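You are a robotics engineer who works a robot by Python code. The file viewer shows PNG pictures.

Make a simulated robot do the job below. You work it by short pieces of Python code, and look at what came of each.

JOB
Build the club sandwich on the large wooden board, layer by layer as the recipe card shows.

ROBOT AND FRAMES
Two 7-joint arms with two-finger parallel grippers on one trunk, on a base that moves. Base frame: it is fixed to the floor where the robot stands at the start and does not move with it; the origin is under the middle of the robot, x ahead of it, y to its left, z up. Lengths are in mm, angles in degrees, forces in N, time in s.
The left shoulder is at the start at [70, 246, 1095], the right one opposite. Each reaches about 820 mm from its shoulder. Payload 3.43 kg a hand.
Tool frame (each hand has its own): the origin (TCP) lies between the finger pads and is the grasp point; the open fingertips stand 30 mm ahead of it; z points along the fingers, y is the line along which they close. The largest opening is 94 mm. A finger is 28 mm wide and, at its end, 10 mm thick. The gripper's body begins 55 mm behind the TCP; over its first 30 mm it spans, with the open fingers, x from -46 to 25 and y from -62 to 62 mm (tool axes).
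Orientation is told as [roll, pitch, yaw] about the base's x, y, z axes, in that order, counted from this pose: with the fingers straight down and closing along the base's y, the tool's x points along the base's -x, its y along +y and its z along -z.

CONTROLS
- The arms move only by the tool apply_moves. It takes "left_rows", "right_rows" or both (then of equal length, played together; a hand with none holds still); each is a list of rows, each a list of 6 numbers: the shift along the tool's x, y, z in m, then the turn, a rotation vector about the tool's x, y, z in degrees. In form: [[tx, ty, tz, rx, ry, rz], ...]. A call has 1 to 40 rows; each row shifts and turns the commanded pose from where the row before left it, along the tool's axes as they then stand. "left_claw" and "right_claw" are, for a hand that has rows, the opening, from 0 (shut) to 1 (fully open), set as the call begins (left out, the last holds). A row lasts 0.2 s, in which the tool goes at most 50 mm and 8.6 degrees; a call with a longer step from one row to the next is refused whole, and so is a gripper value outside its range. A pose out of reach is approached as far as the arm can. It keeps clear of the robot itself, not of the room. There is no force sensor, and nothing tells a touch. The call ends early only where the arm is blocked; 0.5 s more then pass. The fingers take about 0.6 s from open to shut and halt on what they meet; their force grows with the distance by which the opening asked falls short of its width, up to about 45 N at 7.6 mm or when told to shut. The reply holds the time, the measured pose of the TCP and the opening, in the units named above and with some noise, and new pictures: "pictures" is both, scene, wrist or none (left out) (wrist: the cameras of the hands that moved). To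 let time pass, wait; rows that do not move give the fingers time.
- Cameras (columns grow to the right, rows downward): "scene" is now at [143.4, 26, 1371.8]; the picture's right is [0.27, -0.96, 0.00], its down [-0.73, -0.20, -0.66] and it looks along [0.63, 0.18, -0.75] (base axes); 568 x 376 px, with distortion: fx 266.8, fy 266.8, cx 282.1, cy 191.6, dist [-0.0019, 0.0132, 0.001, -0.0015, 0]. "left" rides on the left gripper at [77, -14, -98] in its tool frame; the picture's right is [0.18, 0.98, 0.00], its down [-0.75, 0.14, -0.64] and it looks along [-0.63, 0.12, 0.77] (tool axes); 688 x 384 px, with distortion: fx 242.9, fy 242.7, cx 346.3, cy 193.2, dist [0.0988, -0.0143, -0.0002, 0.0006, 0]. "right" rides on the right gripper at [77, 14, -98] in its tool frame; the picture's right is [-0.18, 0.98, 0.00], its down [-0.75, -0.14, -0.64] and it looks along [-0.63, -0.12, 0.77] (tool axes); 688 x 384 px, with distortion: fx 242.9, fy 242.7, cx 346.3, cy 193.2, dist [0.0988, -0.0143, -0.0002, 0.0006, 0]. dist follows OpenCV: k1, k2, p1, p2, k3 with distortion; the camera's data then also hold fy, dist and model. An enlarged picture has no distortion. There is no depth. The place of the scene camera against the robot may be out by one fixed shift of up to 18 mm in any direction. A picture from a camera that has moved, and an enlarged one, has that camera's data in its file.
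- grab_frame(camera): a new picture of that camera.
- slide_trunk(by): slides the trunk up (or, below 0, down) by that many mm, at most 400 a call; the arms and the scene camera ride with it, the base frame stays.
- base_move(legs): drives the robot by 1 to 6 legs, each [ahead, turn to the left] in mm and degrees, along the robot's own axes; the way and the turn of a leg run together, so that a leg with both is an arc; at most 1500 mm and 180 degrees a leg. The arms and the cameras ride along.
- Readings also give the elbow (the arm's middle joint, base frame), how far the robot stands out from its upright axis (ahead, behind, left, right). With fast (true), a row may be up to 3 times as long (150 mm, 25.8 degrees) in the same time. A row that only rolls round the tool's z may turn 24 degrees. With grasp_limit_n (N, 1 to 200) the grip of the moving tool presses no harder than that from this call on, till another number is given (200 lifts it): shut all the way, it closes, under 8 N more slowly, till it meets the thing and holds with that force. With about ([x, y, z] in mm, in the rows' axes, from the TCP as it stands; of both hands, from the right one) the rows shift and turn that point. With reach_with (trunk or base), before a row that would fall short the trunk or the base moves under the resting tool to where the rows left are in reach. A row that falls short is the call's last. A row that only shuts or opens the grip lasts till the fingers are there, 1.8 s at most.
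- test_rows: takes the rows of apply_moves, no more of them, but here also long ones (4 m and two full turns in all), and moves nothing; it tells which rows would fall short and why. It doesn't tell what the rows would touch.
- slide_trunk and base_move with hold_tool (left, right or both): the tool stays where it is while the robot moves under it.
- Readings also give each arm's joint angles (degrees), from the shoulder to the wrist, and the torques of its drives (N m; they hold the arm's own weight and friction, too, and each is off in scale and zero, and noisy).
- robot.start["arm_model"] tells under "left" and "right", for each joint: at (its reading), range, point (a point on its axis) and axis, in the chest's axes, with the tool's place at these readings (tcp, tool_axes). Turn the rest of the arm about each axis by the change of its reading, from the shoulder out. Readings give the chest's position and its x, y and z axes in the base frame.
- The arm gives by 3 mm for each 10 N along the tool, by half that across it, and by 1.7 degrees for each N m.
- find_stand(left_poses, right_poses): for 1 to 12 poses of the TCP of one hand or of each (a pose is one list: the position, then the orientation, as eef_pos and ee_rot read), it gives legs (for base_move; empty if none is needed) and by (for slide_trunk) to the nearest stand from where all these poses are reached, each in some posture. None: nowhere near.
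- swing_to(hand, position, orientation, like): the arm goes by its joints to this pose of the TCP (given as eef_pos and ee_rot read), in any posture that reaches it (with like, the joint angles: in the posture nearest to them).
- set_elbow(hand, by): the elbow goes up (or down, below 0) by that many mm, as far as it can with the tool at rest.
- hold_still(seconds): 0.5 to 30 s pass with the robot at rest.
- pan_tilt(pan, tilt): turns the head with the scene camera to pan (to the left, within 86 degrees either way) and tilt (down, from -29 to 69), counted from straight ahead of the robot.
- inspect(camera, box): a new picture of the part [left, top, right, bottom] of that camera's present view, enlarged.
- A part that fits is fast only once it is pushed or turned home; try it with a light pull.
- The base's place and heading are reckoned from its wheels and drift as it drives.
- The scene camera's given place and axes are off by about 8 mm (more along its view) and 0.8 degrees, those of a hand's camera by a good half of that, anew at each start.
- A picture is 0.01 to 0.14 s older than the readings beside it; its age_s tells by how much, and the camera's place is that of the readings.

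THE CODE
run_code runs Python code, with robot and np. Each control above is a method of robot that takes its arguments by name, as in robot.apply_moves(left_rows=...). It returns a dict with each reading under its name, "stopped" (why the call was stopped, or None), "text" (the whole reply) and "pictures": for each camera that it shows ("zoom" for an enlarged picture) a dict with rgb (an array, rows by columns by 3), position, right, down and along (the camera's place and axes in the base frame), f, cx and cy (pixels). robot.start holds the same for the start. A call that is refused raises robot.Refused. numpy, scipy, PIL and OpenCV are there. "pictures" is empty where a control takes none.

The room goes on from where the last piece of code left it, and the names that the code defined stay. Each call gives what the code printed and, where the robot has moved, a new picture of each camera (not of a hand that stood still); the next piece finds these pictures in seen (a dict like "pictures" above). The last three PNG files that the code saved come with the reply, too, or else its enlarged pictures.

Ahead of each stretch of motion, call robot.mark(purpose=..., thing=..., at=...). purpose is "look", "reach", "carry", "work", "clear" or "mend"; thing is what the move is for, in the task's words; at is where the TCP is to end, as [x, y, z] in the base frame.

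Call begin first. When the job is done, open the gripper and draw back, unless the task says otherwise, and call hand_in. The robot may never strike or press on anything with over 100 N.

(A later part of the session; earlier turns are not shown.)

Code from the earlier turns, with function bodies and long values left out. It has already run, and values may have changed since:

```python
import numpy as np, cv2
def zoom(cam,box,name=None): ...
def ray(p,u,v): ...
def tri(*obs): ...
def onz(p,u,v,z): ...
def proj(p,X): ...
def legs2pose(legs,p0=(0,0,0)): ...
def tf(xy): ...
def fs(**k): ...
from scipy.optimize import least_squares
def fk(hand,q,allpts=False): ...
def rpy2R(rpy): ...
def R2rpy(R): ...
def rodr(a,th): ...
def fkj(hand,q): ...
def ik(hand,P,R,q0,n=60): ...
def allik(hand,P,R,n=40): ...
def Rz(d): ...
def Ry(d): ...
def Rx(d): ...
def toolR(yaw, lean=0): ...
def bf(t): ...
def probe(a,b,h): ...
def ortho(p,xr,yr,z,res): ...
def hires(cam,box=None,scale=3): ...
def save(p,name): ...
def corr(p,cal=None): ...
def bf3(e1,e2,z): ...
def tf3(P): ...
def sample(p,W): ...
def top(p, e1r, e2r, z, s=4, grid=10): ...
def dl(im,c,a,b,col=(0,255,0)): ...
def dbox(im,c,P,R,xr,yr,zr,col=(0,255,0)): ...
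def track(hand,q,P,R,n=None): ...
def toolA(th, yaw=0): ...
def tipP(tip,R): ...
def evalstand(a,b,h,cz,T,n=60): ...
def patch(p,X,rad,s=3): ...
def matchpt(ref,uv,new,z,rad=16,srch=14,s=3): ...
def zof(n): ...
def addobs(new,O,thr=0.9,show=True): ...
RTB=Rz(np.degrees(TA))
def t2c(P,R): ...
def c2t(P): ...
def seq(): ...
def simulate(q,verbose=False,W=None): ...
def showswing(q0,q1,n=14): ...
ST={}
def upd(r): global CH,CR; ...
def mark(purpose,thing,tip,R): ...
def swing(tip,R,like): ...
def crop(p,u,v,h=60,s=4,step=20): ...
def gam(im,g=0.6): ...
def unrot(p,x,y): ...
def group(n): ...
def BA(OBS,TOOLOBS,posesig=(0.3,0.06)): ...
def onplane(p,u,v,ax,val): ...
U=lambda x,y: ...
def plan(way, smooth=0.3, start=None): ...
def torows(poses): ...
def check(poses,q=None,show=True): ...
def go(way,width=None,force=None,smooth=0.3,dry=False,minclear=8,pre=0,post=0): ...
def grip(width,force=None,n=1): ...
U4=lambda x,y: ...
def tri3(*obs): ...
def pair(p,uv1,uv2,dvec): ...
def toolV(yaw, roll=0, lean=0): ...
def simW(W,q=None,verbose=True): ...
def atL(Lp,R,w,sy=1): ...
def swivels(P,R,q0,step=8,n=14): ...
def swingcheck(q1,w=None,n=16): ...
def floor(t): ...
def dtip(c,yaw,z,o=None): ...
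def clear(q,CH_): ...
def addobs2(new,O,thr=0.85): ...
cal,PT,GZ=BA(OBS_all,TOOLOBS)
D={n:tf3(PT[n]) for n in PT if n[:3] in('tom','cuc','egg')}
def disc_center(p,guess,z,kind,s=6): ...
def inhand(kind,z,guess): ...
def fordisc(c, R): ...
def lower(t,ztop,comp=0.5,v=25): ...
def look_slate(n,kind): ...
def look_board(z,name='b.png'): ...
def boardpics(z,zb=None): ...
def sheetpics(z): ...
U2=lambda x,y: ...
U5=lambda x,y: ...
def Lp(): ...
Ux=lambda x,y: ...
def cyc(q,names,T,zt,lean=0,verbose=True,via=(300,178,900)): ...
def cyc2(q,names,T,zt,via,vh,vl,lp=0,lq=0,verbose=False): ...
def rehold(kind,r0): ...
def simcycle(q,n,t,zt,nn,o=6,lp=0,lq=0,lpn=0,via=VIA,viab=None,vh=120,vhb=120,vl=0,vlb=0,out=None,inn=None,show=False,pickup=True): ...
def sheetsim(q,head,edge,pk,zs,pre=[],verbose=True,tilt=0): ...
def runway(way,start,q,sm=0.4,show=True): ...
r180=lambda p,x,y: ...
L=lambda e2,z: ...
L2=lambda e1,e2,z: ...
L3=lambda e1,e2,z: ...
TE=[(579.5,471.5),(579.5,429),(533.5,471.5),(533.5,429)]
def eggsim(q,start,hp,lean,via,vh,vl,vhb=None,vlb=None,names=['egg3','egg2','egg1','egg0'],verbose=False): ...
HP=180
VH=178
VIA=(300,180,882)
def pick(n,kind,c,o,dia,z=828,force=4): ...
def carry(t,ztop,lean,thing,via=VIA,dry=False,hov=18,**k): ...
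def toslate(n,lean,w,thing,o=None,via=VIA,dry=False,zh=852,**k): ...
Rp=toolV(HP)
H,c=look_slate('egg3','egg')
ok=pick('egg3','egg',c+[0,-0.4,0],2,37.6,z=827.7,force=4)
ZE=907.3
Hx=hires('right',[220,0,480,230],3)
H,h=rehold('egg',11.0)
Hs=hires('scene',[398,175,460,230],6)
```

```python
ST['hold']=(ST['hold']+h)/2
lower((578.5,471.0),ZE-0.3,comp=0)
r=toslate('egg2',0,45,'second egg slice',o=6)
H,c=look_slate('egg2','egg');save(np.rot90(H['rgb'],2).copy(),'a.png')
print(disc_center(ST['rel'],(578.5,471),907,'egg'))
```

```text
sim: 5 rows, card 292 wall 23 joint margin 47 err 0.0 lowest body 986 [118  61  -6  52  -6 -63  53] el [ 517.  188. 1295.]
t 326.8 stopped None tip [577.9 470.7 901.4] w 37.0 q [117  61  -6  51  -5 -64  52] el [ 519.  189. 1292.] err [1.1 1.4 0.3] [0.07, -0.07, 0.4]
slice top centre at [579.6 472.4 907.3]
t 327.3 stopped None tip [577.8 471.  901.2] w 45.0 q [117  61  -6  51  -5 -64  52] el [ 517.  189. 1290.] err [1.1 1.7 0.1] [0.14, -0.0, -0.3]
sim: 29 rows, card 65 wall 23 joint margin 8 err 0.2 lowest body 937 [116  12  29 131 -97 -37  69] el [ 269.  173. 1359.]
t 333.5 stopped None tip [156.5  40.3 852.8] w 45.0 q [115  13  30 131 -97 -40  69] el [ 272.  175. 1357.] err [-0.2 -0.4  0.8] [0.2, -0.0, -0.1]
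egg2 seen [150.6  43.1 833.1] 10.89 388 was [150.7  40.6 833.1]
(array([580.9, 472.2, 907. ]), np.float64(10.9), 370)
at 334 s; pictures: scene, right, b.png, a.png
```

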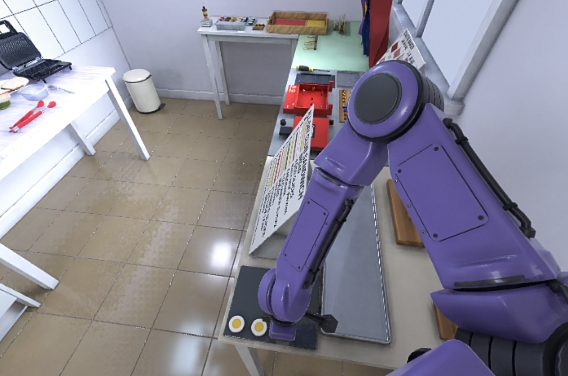

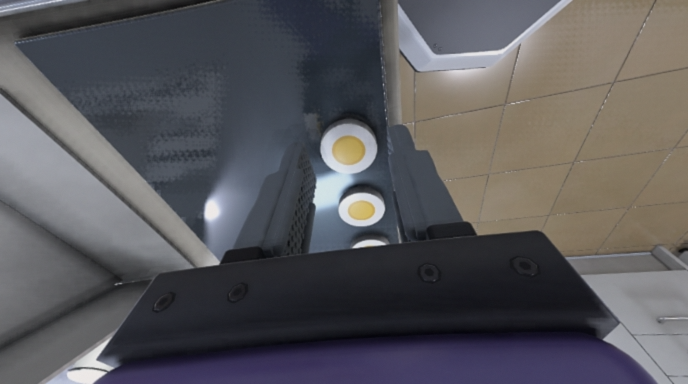

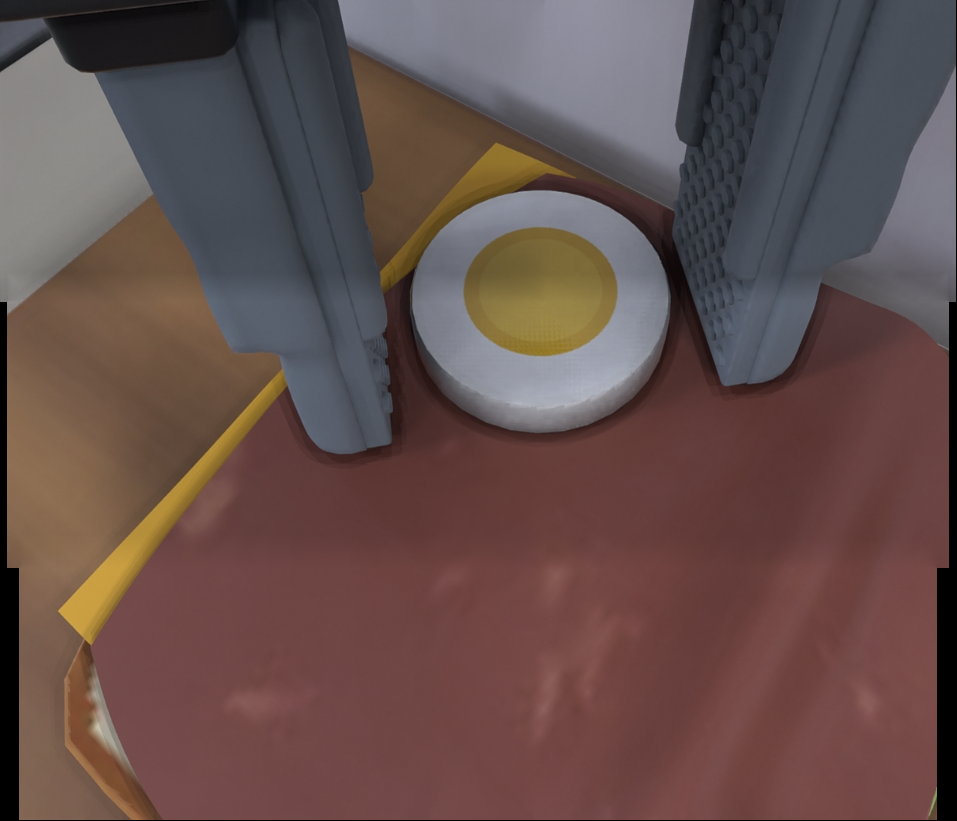

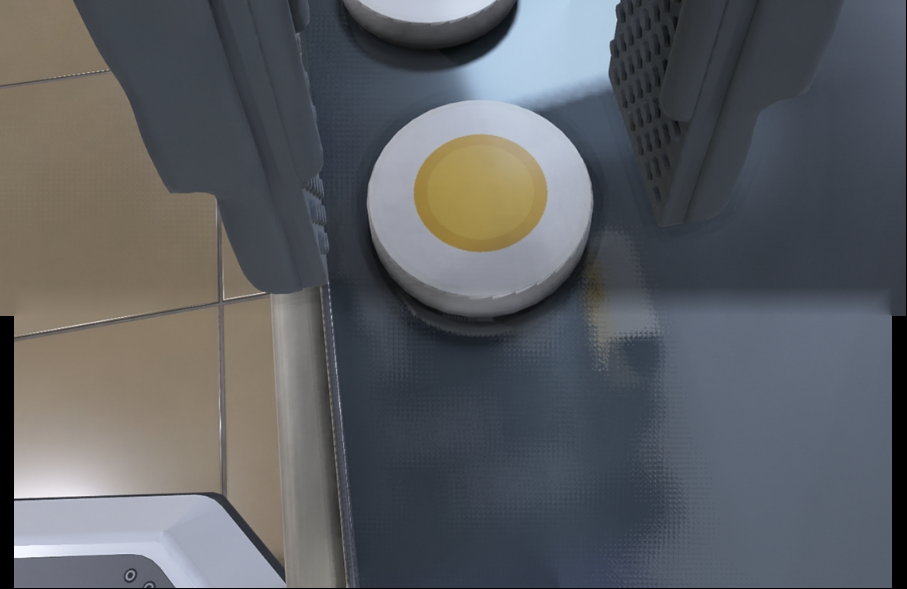

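```python
ok=pick('egg2','egg',c,5.5,37.4,z=827.7,force=4);print(ok)
if ok and -9.5<ST['hold'][0]<-3.5:
    r=carry(TE[1],ZE,0,'second egg slice',hov=20)
    Hx=hires('right',[220,0,480,230],3);save(np.rot90(Hx['rgb'],2).copy(),'a.png');save(top(Hx,(480,640),(370,530),907,4),'b.png')
    H,h=rehold('egg',10.95)
    Hs=hires('scene',[398,175,460,230],6);save(cv2.resize(Hs['rgb'],None,fx=2,fy=2,interpolation=cv2.INTER_CUBIC),'c.png')
```

```text
sim: 5 rows, card 105 wall 270 joint margin 14 err 0.0 lowest body 913 [ 110   12   29  127 -101  -39   70] el [ 268.  181. 1332.]
t 335.0 stopped None tip [155.5  42.5 828.6] w 45.0 q [ 110   13   29  127 -102  -40   70] el [ 270.  182. 1332.] err [-0.5  0.5  0.9] [0.2, 0.1, -0.1]
t 335.9 stopped None tip [155.4  42.7 828.3] w 36.4 q [ 110   13   29  127 -101  -40   70] el [ 270.  182. 1332.] err [-0.7  0.7  0.6] [0.2, 0.1, -0.1]
disc [148.7  44.3 833.1] r 10.77 n 305 in tool [-6.6 -1.6 25.2]
True
sim: 28 rows, card 65 wall 25 joint margin 9 err 0.3 lowest body 917 [143  60 -26  71 -15 -56  56] el [ 540.  161. 1348.]
t 341.9 stopped None tip [575.7 424.5 922.8] w 36.4 q [142  58 -28  72 -10 -55  52] el [ 531.  163. 1352.] err [0.9 0.2 0.3] [-0.07, -0.07, 0.1]
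in tool now [-5.7 -1.3 24.8] was [-6.6 -1.6 25.2] 10.96 372
at 342 s; pictures: scene, right, a.png, b.png, c.png
```

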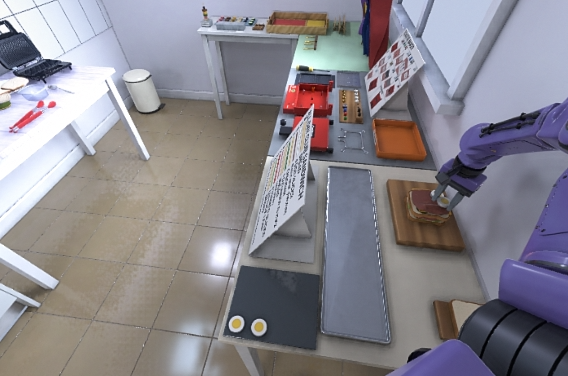

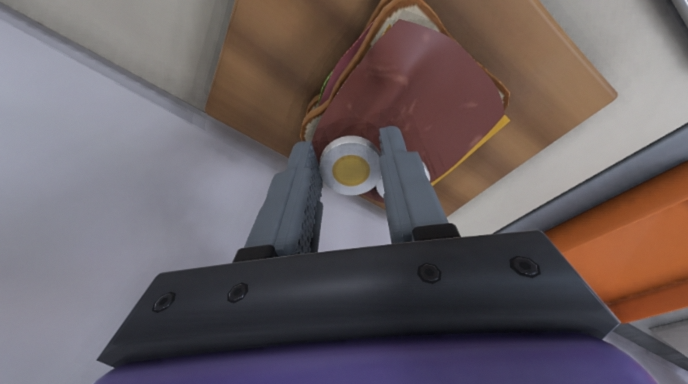

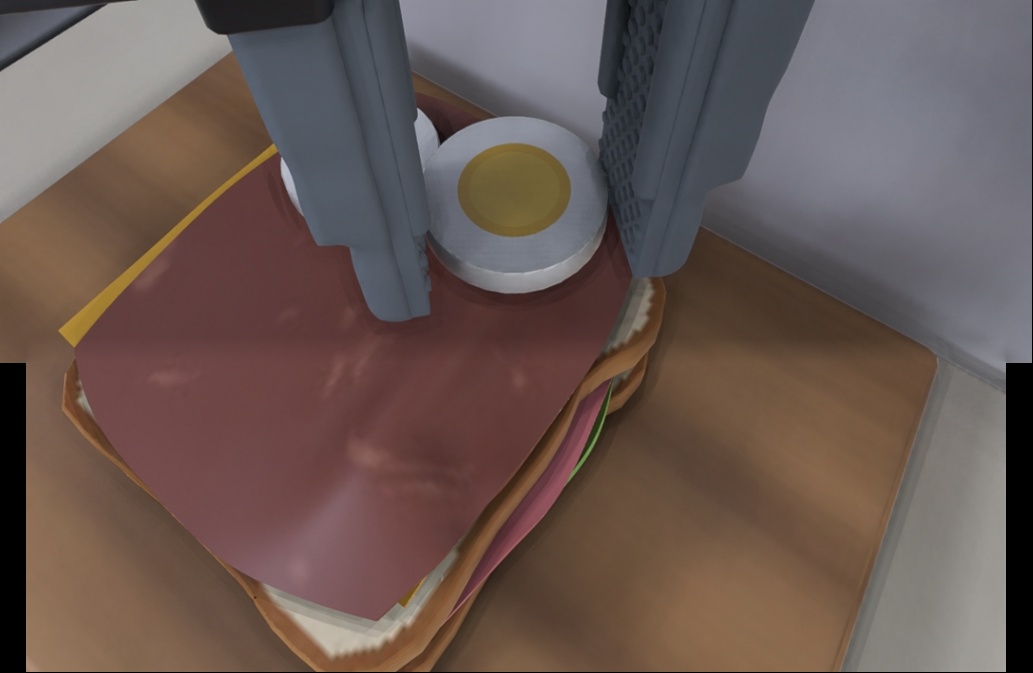

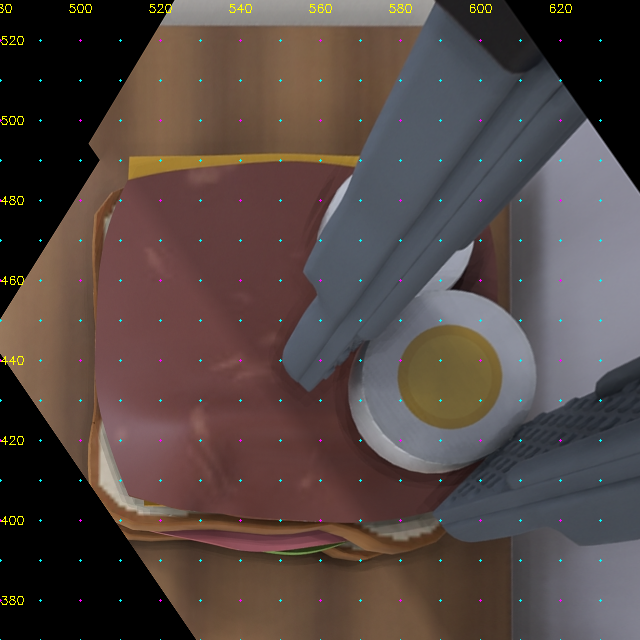

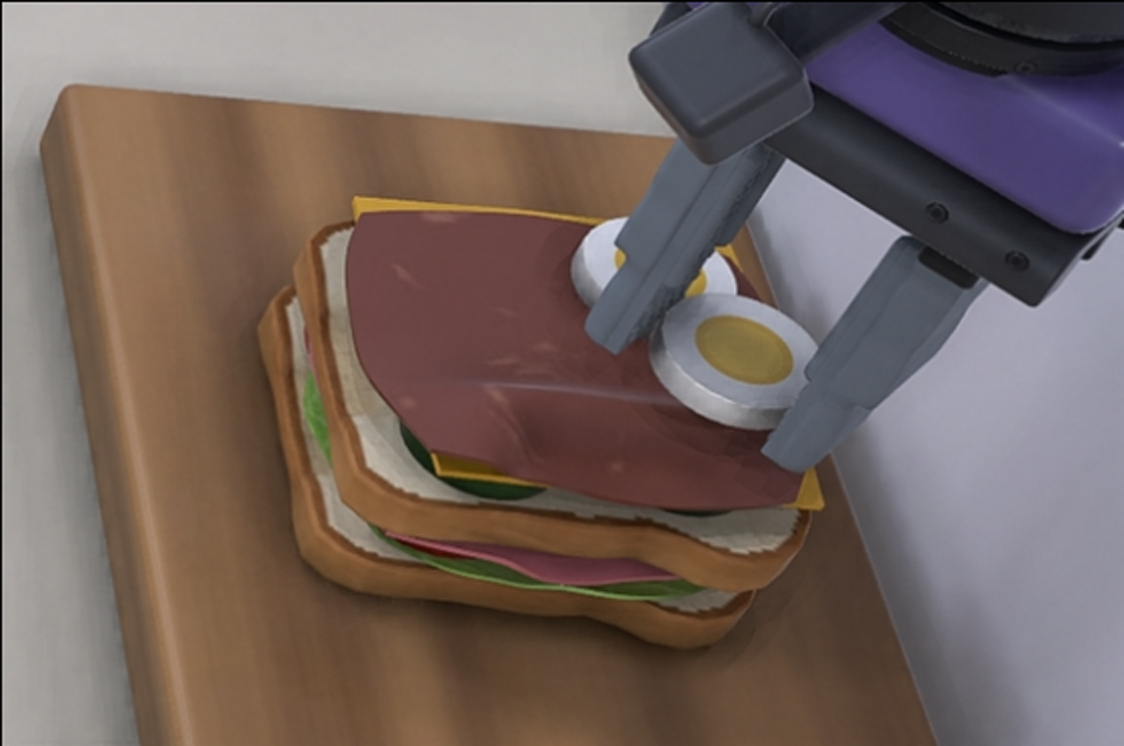

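```python
ST['hold']=(ST['hold']+h)/2
lower((578.5,429.3),ZE,comp=0)
r=toslate('egg1',0,45,'third egg slice',o=6)
H,c=look_slate('egg1','egg');save(np.rot90(H['rgb'],2).copy(),'a.png')
print(disc_center(ST['rel'],(578.5,429),907,'egg'))
```

```text
sim: 5 rows, card 289 wall 25 joint margin 30 err 0.0 lowest body 987 [136  60 -23  70 -11 -53  52] el [ 531.  171. 1337.]
t 343.4 stopped None tip [576.8 425.  902. ] w 36.4 q [136  60 -23  69 -11 -53  52] el [ 530.  169. 1336.] err [ 2.6  0.  -0.3] [0.0, -0.14, 0.1]
slice top centre at [581.2 429.3 907. ]
t 344.0 stopped None tip [577.1 425.2 901.7] w 44.4 q [136  60 -23  69 -10 -54  52] el [ 531.  167. 1334.] err [ 3.1  0.4 -0.6] [-0.14, 0.14, 0.1]
sim: 31 rows, card 55 wall 26 joint margin 11 err 0.3 lowest body 937 [120  -4  29 121 -78 -26  55] el [ 209.  119. 1380.]
t 350.7 stopped None tip [100.8  40.8 852. ] w 44.4 q [119  -2  30 121 -81 -29  58] el [ 214.  132. 1374.] err [-0.2  0.4  0. ] [0.2, 0.1, -0.1]
egg1 seen [ 93.7  44.1 833.1] 10.78 379 was [ 95.   40.3 833.1]
(array([584.6, 432.5, 907. ]), np.float64(9.79), 348)
at 351 s; pictures: scene, right, b.png, a.png
```

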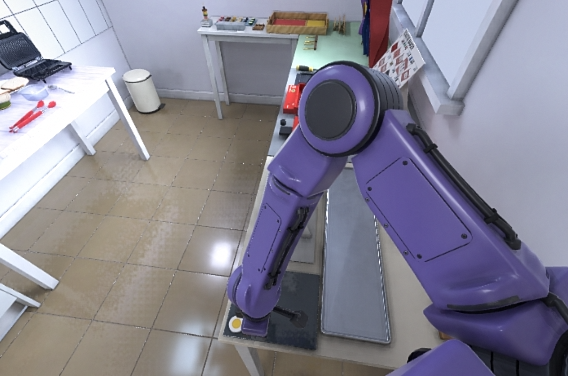

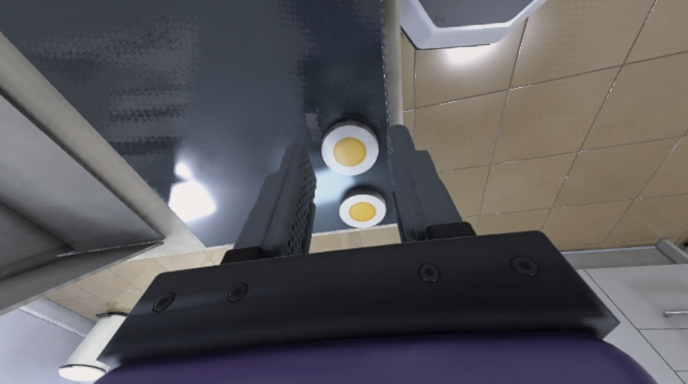

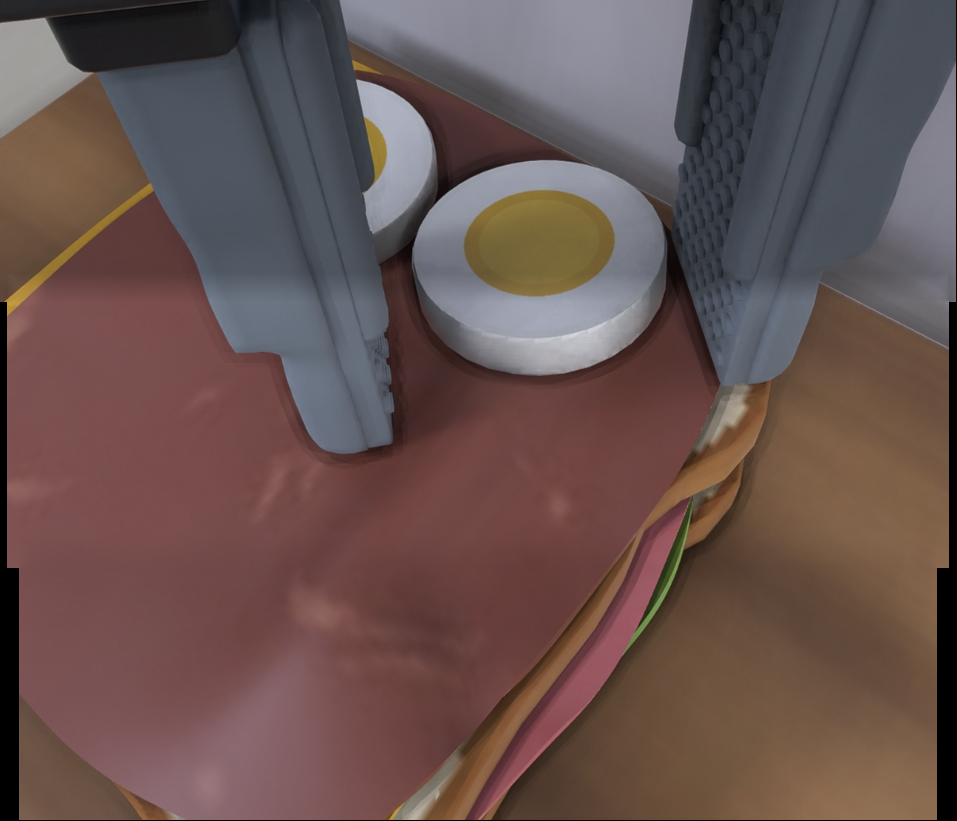

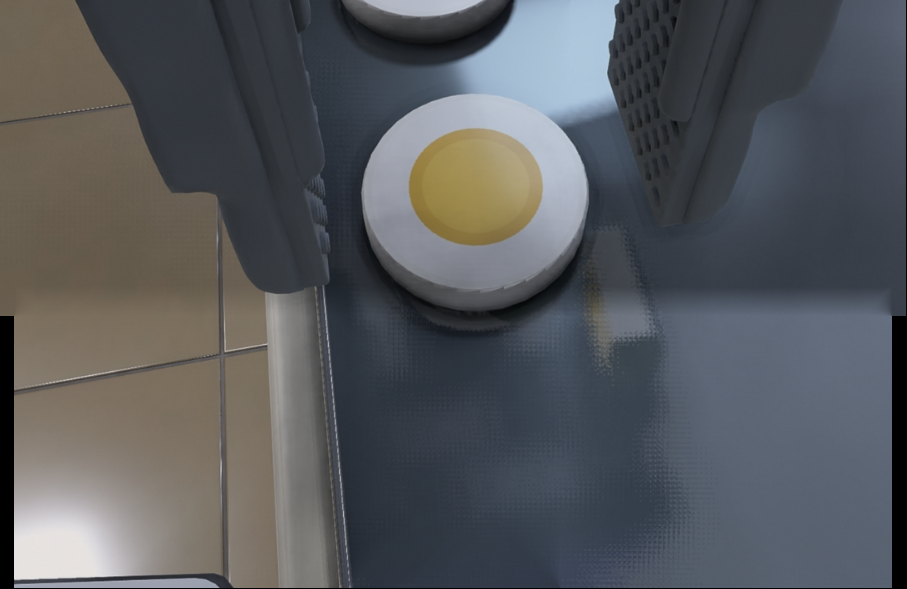

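```python
ok=pick('egg1','egg',c+[0.5,-0.3,0],5.5,37.4,z=827.7,force=4);print(ok)
if ok and -9.5<ST['hold'][0]<-3.5:
    r=carry(TE[2],ZE,0,'third egg slice',hov=20)
    Hx=hires('right',[220,0,480,230],3);save(np.rot90(Hx['rgb'],2).copy(),'a.png');save(top(Hx,(480,640),(370,530),907,4),'b.png')
    H,h=rehold('egg',10.95)
    Hs=hires('scene',[398,175,460,230],6);save(cv2.resize(Hs['rgb'],None,fx=2,fy=2,interpolation=cv2.INTER_CUBIC),'c.png')
```

```text
sim: 5 rows, card 128 wall 300 joint margin 20 err 0.0 lowest body 913 [115  -3  28 117 -84 -28  59] el [ 206.  131. 1354.]
t 351.9 stopped None tip [100.   42.5 827. ] w 44.4 q [114  -3  28 118 -85 -28  61] el [ 206.  130. 1354.] err [ 0.3 -0.2 -0.7] [0.2, 0.1, -0.0]
t 353.6 stopped None tip [100.4  42.8 826.6] w 36.8 q [114  -3  28 118 -86 -28  61] el [ 206.  130. 1354.] err [ 0.7  0.1 -1.1] [0.2, 0.1, -0.0]
disc [ 94.3  36.9 833.1] r 4.89 n 272 in tool [-6.1  5.9 23.5]
True
sim: 29 rows, card 56 wall 71 joint margin 11 err 0.3 lowest body 917 [125  55 -12  61  -5 -60  57] el [ 497.  190. 1327.]
t 360.0 stopped None tip [529.3 467.1 920.6] w 36.8 q [125  54 -13  60  -4 -60  56] el [ 495.  189. 1327.] err [ 0.1 -0.1 -0.2] [0.0, 0.0, 0.0]
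in tool now [-7.4 -0.8 24. ] was [-6.1  5.9 23.5] 10.95 372
at 360 s; pictures: scene, right, a.png, b.png, c.png
```

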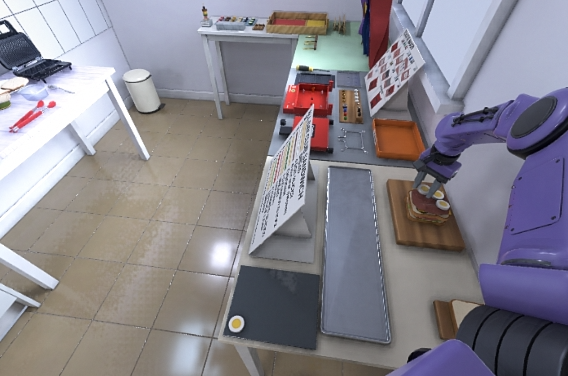

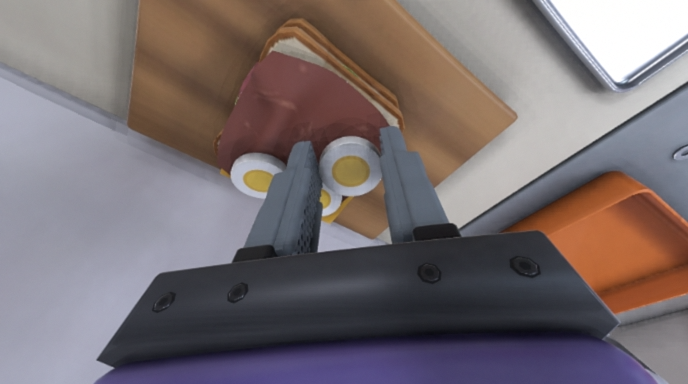

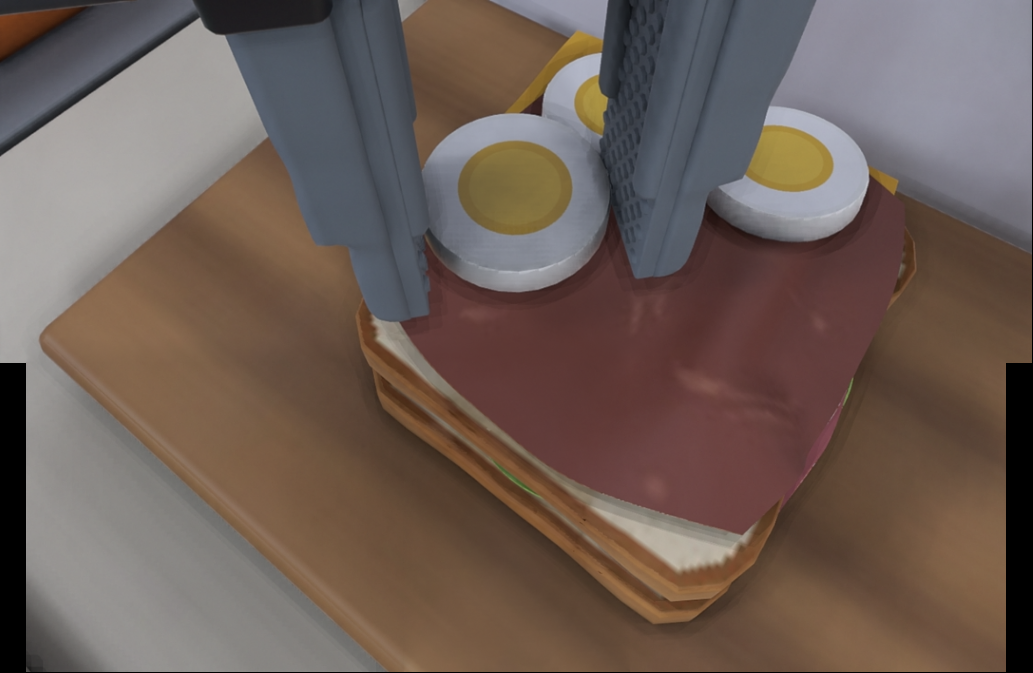

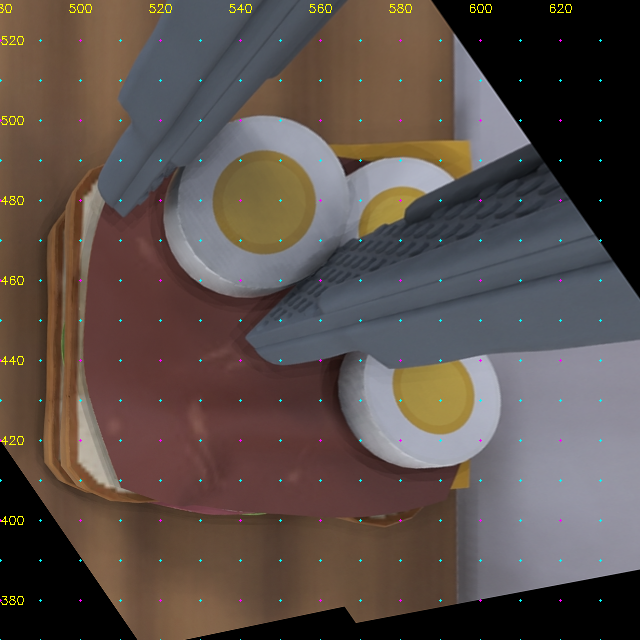

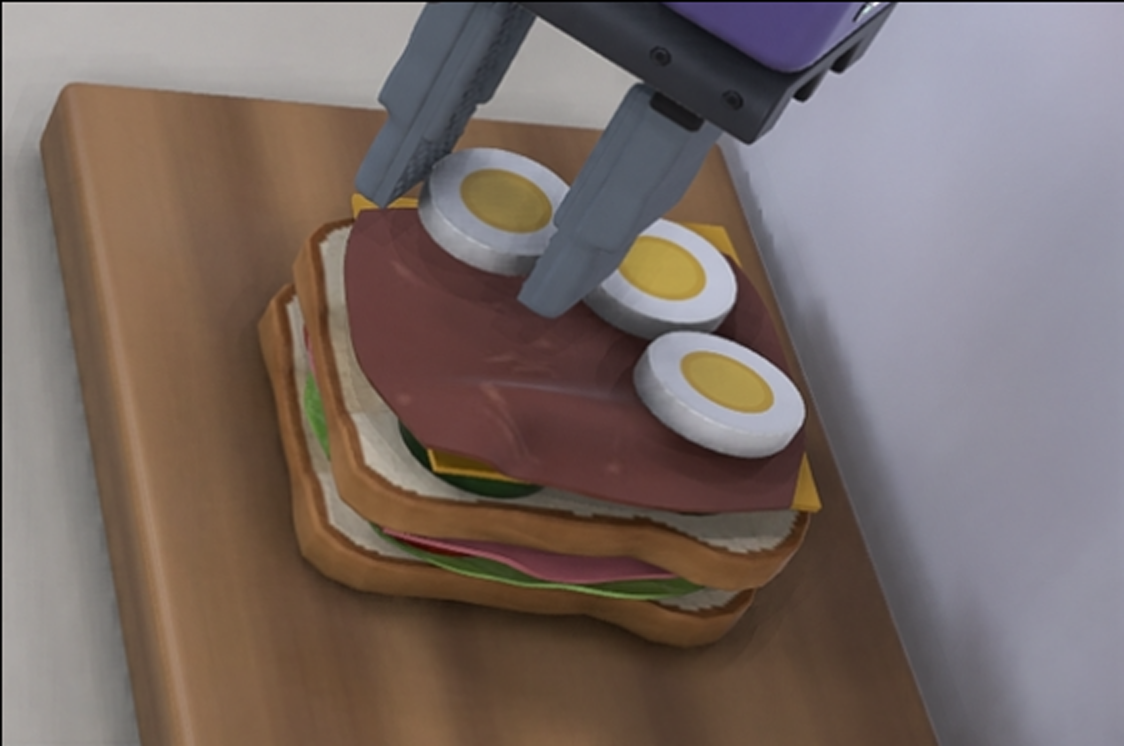

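```python
ST['hold']=h.copy();ST['hold'][0]=-6.9
lower((533.5,471.2),ZE-0.2,comp=0)
r=toslate('egg0',0,45,'fourth egg slice',o=6)
H,c=look_slate('egg0','egg');save(np.rot90(H['rgb'],2).copy(),'a.png')
print(disc_center(ST['rel'],(533.5,471),907,'egg'))
```

```text
sim: 5 rows, card 244 wall 71 joint margin 46 err 0.0 lowest body 986 [121  55 -10  59  -4 -58  55] el [ 494.  194. 1315.]
t 361.4 stopped None tip [530.1 465.7 900.1] w 36.8 q [120  55 -10  59  -3 -58  55] el [ 491.  196. 1314.] err [ 1.5 -0.6 -1. ] [0.0, 0.0, 0.0]
slice top centre at [535.  470.6 906.1]
t 363.0 stopped None tip [530.2 465.7 900.1] w 44.8 q [120  55 -10  59  -3 -59  55] el [ 491.  196. 1314.] err [ 1.6 -0.6 -1. ] [-0.07, -0.07, 0.0]
sim: 32 rows, card 47 wall 71 joint margin 12 err 0.3 lowest body 937 [118  -8  32 110 -60 -30  42] el [ 190.  107. 1367.]
t 369.7 stopped None tip [ 43.1  41.3 850.5] w 44.8 q [117  -8  32 110 -62 -31  44] el [ 189.  113. 1362.] err [-2.3  1.2 -1.5] [0.2, 0.1, -0.2]
egg0 seen [ 37.6  42.3 833.1] 10.87 365 was [ 39.4  40.1 833.1]
(array([533.6, 469.8, 907. ]), np.float64(11.03), 376)
at 370 s; pictures: scene, right, b.png, a.png
```

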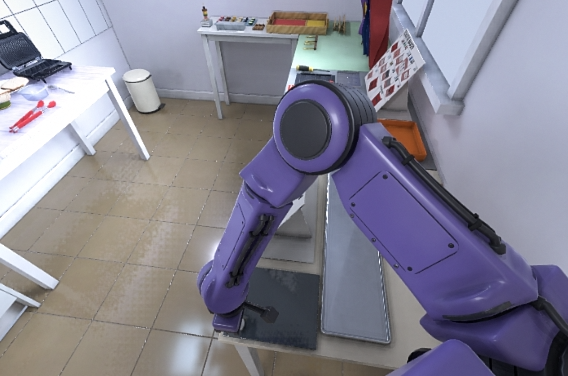

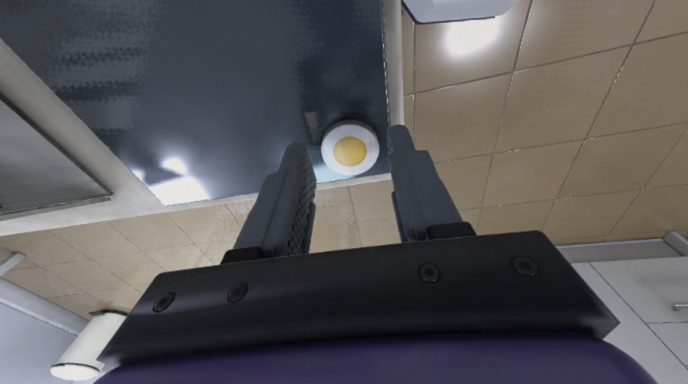

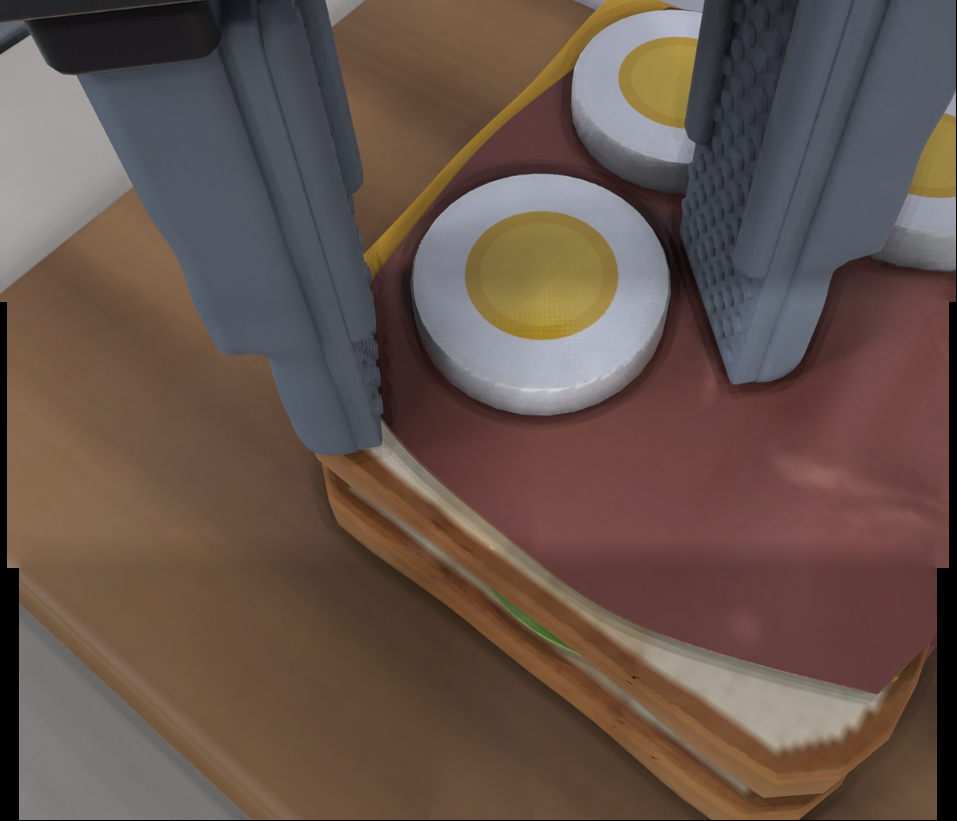

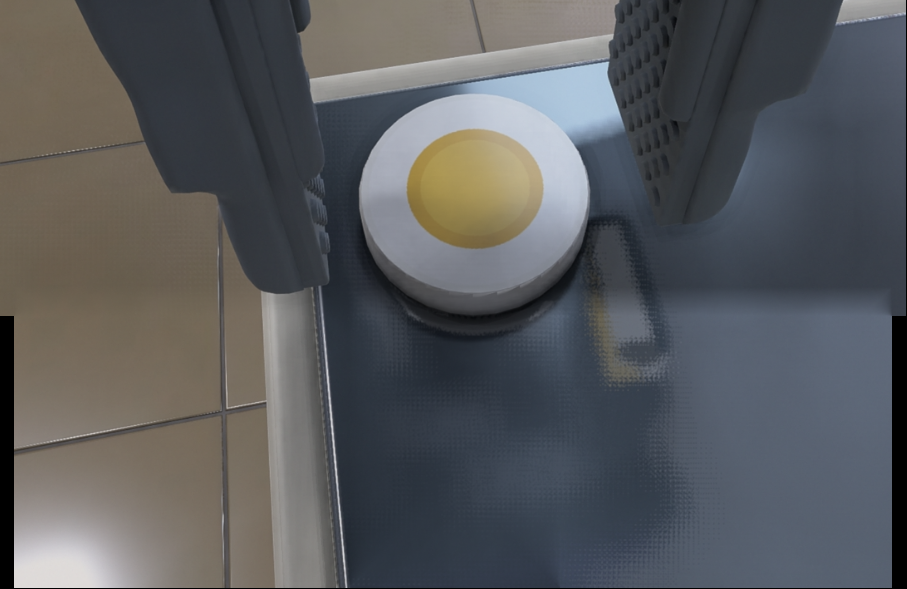

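```python
ok=pick('egg0','egg',c+[0.7,0,0],5.5,37.4,z=828.2,force=4);print(ok)
if ok:
    if abs(ST['hold'][1])>3: ST['hold']=np.array([-6,0,24.5])
    r=carry(TE[3],ZE,0,'fourth egg slice',hov=20)
    Hx=hires('right',[220,0,480,235],3);save(np.rot90(Hx['rgb'],2).copy(),'a.png');save(top(Hx,(480,640),(370,530),907,4),'b.png')
    H,h=rehold('egg',10.95)
    Hs=hires('scene',[398,175,460,230],6);save(cv2.resize(Hs['rgb'],None,fx=2,fy=2,interpolation=cv2.INTER_CUBIC),'c.png')
```

```text
sim: 5 rows, card 139 wall 312 joint margin 13 err 0.0 lowest body 913 [114 -10  30 107 -64 -29  44] el [ 182.  109. 1347.]
t 371.1 stopped None tip [ 43.3  41.5 827.6] w 44.8 q [113  -9  30 107 -66 -29  46] el [ 184.  113. 1347.] err [-0.4  0.4 -0.6] [0.1, 0.2, -0.2]
t 372.4 stopped None tip [ 42.9  41.5 827.4] w 37.0 q [113  -9  30 107 -65 -30  46] el [ 181.  113. 1342.] err [-0.8  0.4 -0.8] [0.1, 0.1, -0.2]
disc [ 37.7  43.2 833.1] r 10.78 n 321 in tool [-5.3 -1.7 24.3]
True
sim: 31 rows, card 48 wall 70 joint margin 12 err 0.3 lowest body 918 [138  53 -24  76  -9 -52  56] el [ 507.  173. 1362.]
t 379.2 stopped None tip [530.9 427.4 918.6] w 37.0 q [137  53 -24  75  -9 -52  56] el [ 505.  172. 1358.] err [ 1.1  2.2 -3. ] [0.0, -0.14, 0.1]
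in tool now [-6.  -1.9 22.9] was [-5.3 -1.7 24.3] 10.95 373
at 379 s; pictures: scene, right, a.png, b.png, c.png
```

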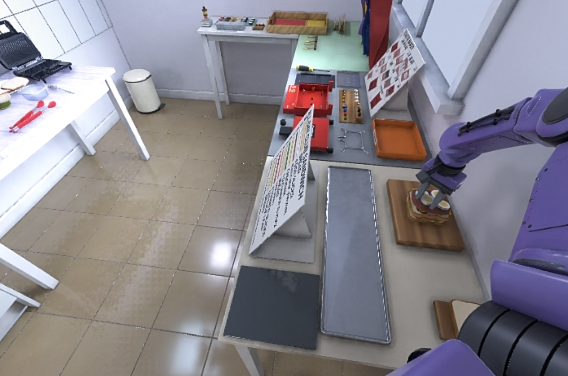

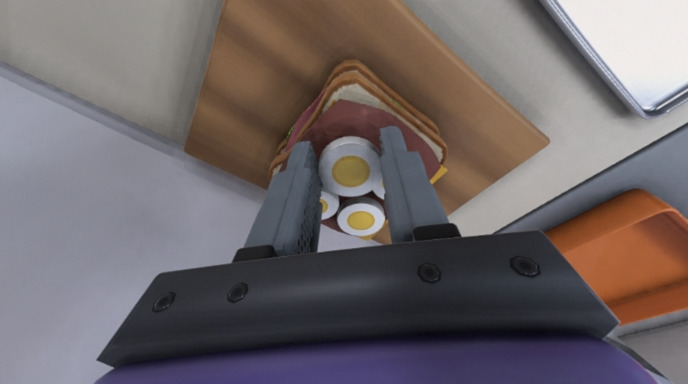

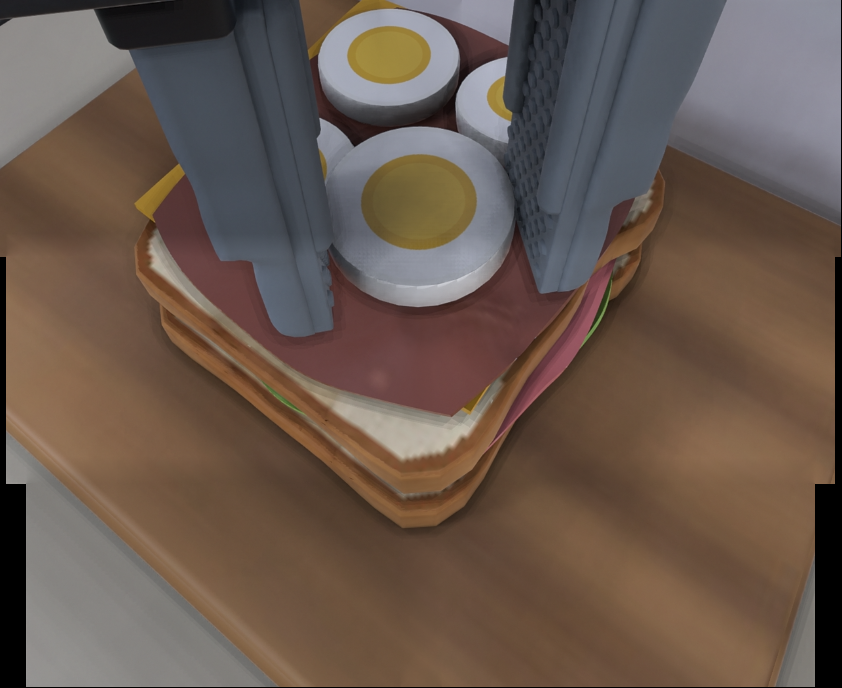

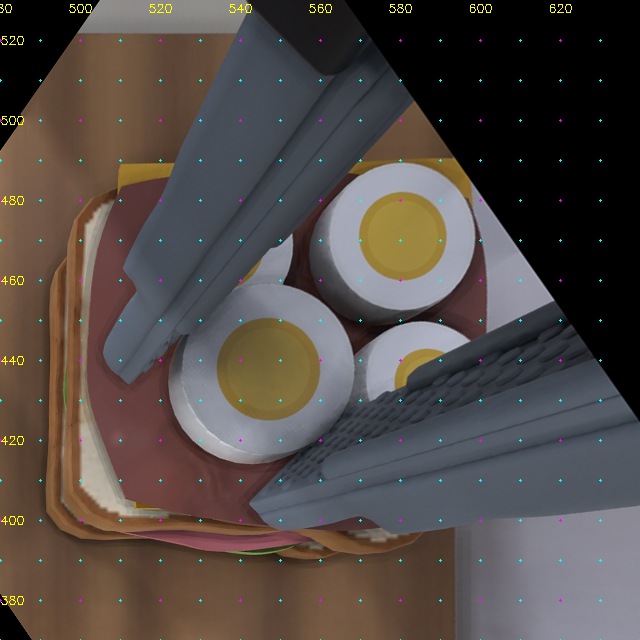

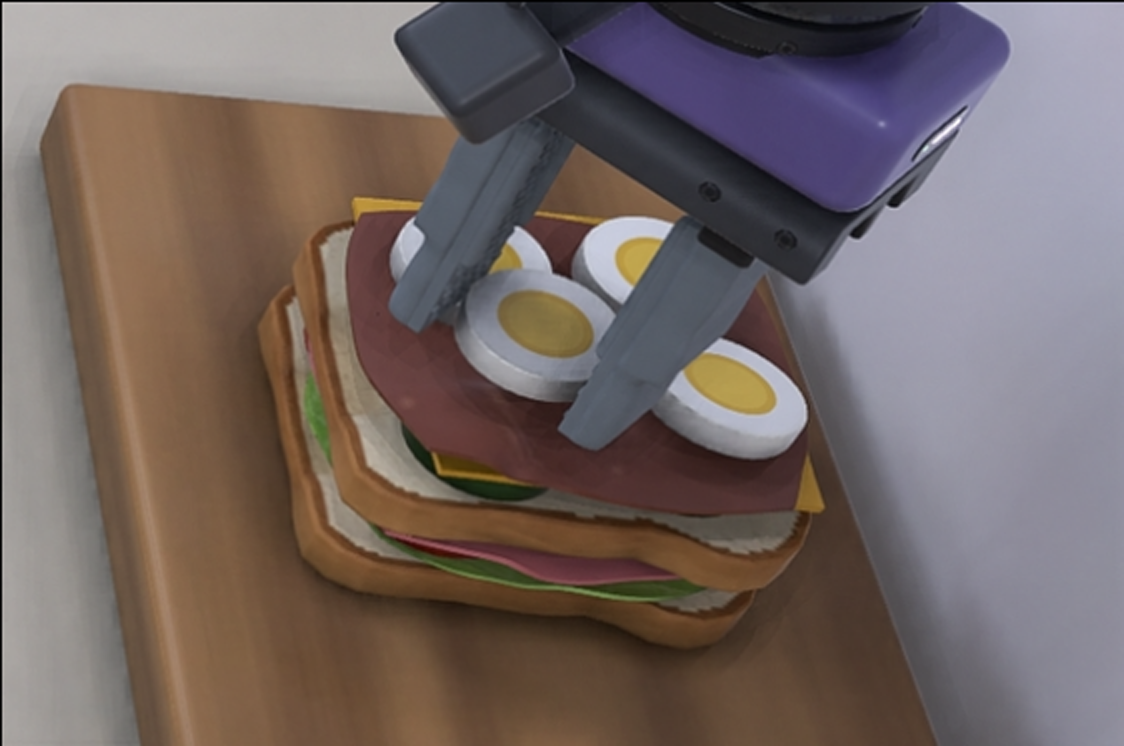

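```python
ST['hold']=(ST['hold']+h)/2
lower((532.8,428.0),908.0,comp=0.3)
t0=ST['cP']+30*ST['cR'][:,2]
mark('clear','fourth egg slice',t0+[0,0,28],ST['cR'])
grip(45)
Hx=hires('right',[260,30,470,235],4);save(np.rot90(Hx['rgb'],2).copy(),'a.png');save(top(Hx,(480,640),(370,530),907,4),'b.png')
Hs=hires('scene',[398,175,460,230],6);save(cv2.resize(Hs['rgb'],None,fx=2,fy=2,interpolation=cv2.INTER_CUBIC),'c.png')
```

```text
sim: 5 rows, card 244 wall 71 joint margin 32 err 0.0 lowest body 987 [134  54 -22  75 -10 -49  56] el [ 507.  179. 1350.]
t 380.7 stopped None tip [530.4 424.4 900.5] w 37.0 q [134  54 -21  74 -10 -49  55] el [ 505.  179. 1350.] err [ 1.9  1.  -1.1] [0.0, -0.14, 0.1]
slice top centre at [534.4 428.4 906.9]
t 381.6 stopped None tip [530.4 424.3 900.1] w 44.8 q [134  54 -21  74 -10 -49  55] el [ 505.  179. 1350.] err [ 1.9  0.9 -1.5] [0.0, -0.14, 0.1]
at 382 s; pictures: scene, right, a.png, b.png, c.png
```

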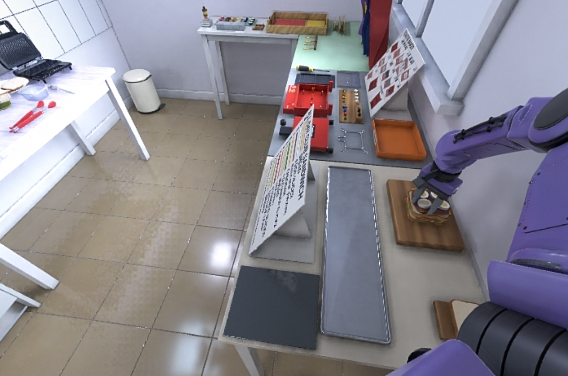

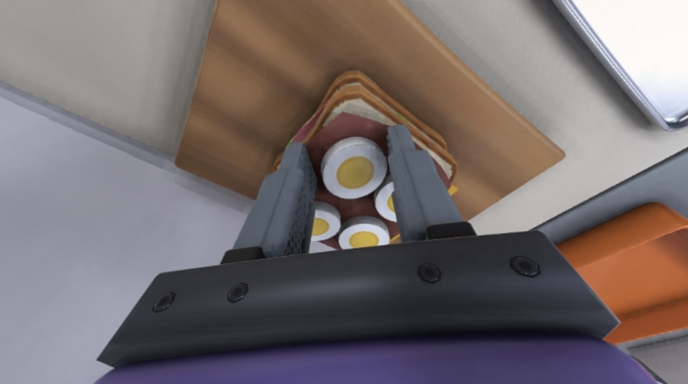

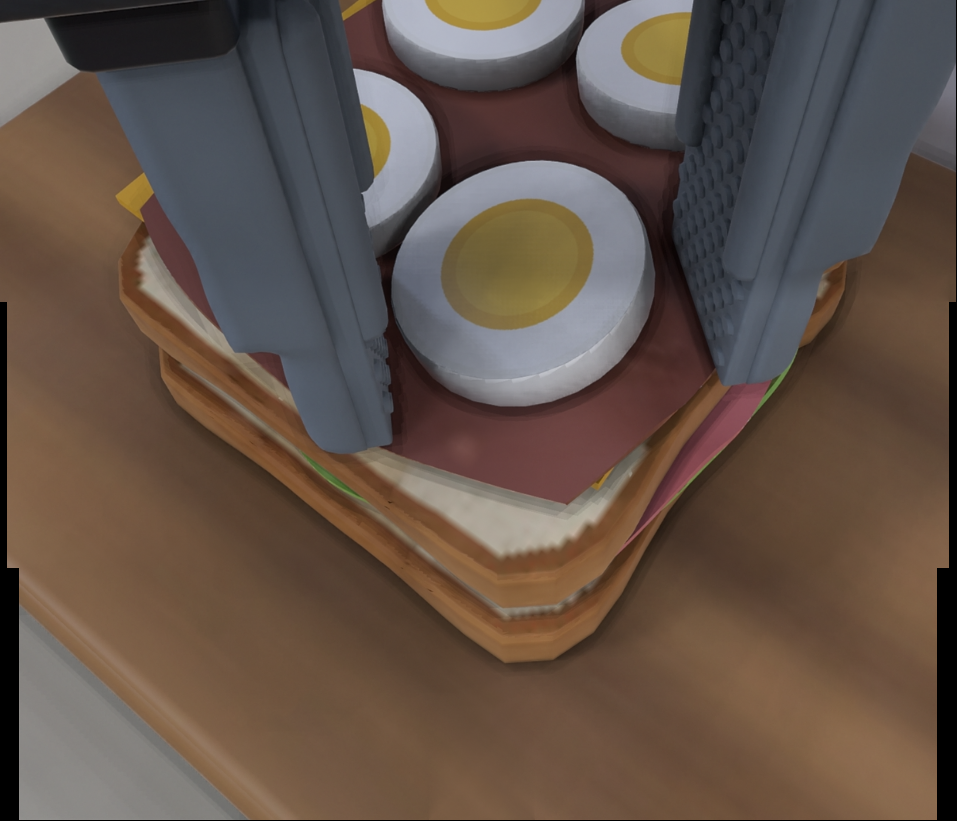

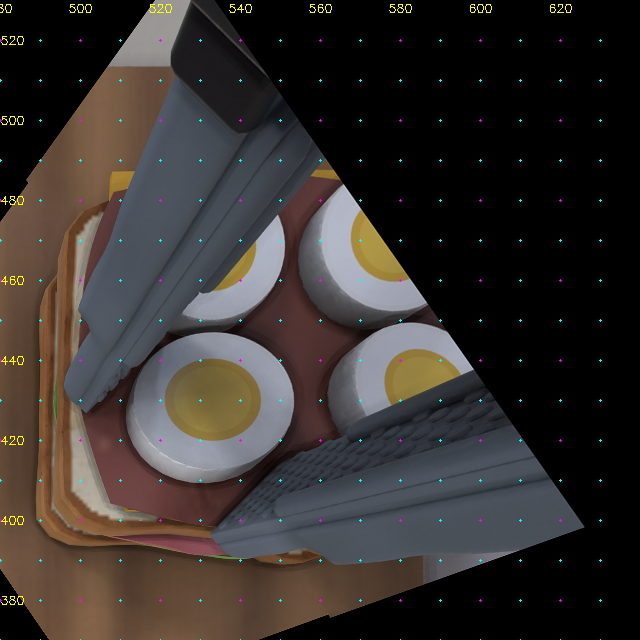

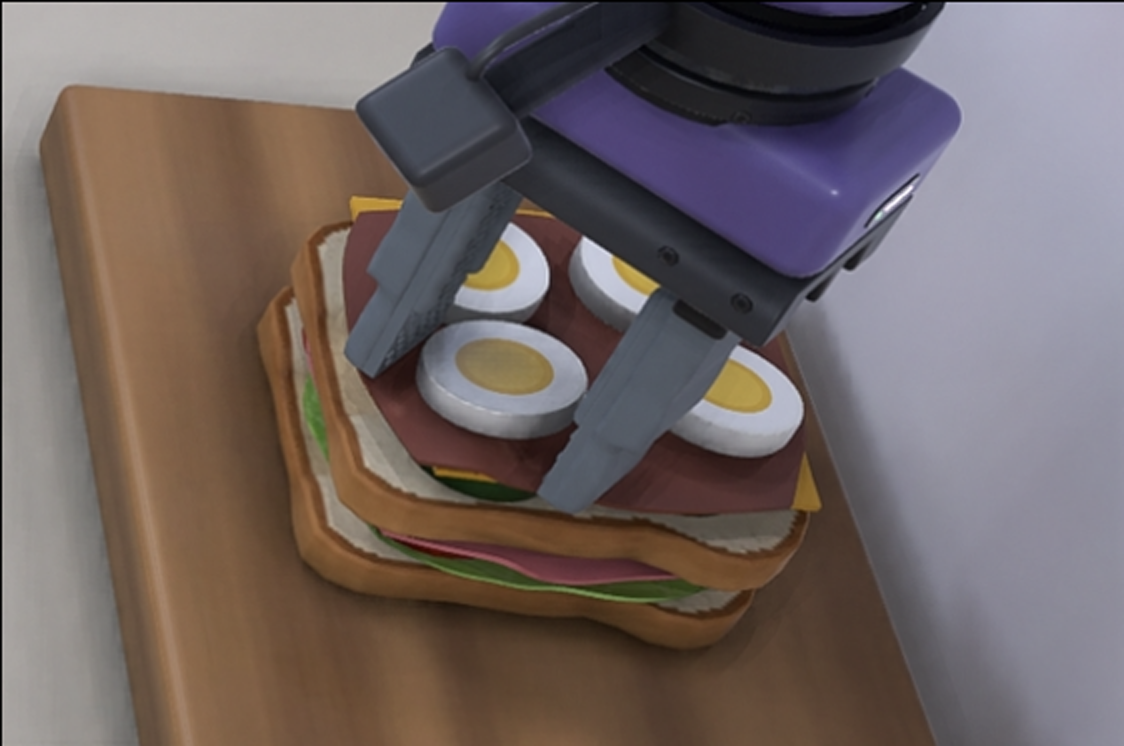

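```python
def yolkpts(p,c,rad=15):
    q=corr(p);W=bf3(*c);d=W-q['position'];z=d@q['along'];u=p['cx']+p['f']*(d@q['right'])/z;v=p['cy']+p['f']*(d@q['down'])/z;rp=rad*p['f']/z
    im=p['rgb'].astype(float);R_,G_,B_=im[...,0],im[...,1],im[...,2];yy,xx=np.mgrid[:im.shape[0],:im.shape[1]]
    m=((R_-B_)>0.22*R_)&(G_>0.7*R_)&(R_>70)&(np.hypot(xx-u,yy-v)<rp)
    m=cv2.morphologyEx(m.astype('u1'),cv2.MORPH_OPEN,np.ones((3,3)))
    cs=cv2.findContours(m,cv2.RETR_EXTERNAL,cv2.CHAIN_APPROX_NONE)[0];return max(cs,key=cv2.contourArea)[:,0].astype(float)
def eggpose(ps,c0,r0=11.0):
    obs=[]
    for p in ps:
        pts=yolkpts(p,c0);q=corr(p);o=tf3(q['position'])
        d=np.array([RTB.T@ray(q,u,v)[1] for u,v in pts]);obs.append((o,d))
    def res(x):
        n=np.array([x[3],x[4],1.]);n/=np.linalg.norm(n);out=[]
        for k,(o,d) in enumerate(obs):
            c=x[:3]+(np.r_[x[5:7],0] if k else 0)
            t=((c-o)@n)/(d@n);out.append(np.linalg.norm(o+d*t[:,None]-c,axis=1)-x[7+k])
        out.append(np.array([x[5],x[6]])*2);out.append((x[7:]-r0)*10)
        return np.concatenate(out)
    f=least_squares(res,[*c0,0,0,0,0]+[r0]*len(obs),loss='cauchy',f_scale=0.3);x=f.x
    return np.round(x[:3],1),'tilt %.1f'%np.degrees(np.arctan(np.hypot(x[3],x[4]))),np.round(np.degrees(np.arctan(x[3:5])),1),np.round(x[5:],1)
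print('egg4',eggpose([Hx,Hs],np.array([533,429,908.])),eggpose([Hx],np.array([533,429,908.])))
print('egg3',eggpose([ST['rel']],np.array([533.6,470,907.])))
print('egg2',eggpose([Hx],np.array([584,431,908.])),eggpose([Hs],np.array([584,431,908.])))
```

```text
egg4 (array([531.9, 429.5, 908.9]), 'tilt 13.0', array([-7.9, 10.5]), array([-0.3,  1.6, 11. , 10.5])) (array([532. , 429.6, 908.7]), 'tilt 12.7', array([-7.7, 10.2]), array([ 0.,  0., 11.]))
egg3 (array([533.3, 469.6, 907.5]), 'tilt 1.1', array([-0.5, -1. ]), array([ 0.,  0., 11.]))
egg2 (array([589.4, 434.4, 903.9]), 'tilt 9.5', array([3.3, 8.9]), array([ 0.,  0., 11.])) (array([630. , 495.9, 840. ]), 'tilt 7.8', array([2. , 7.5]), array([ 0.,  0., 11.]))
at 382 s; pictures: none, as the robot has not moved
```

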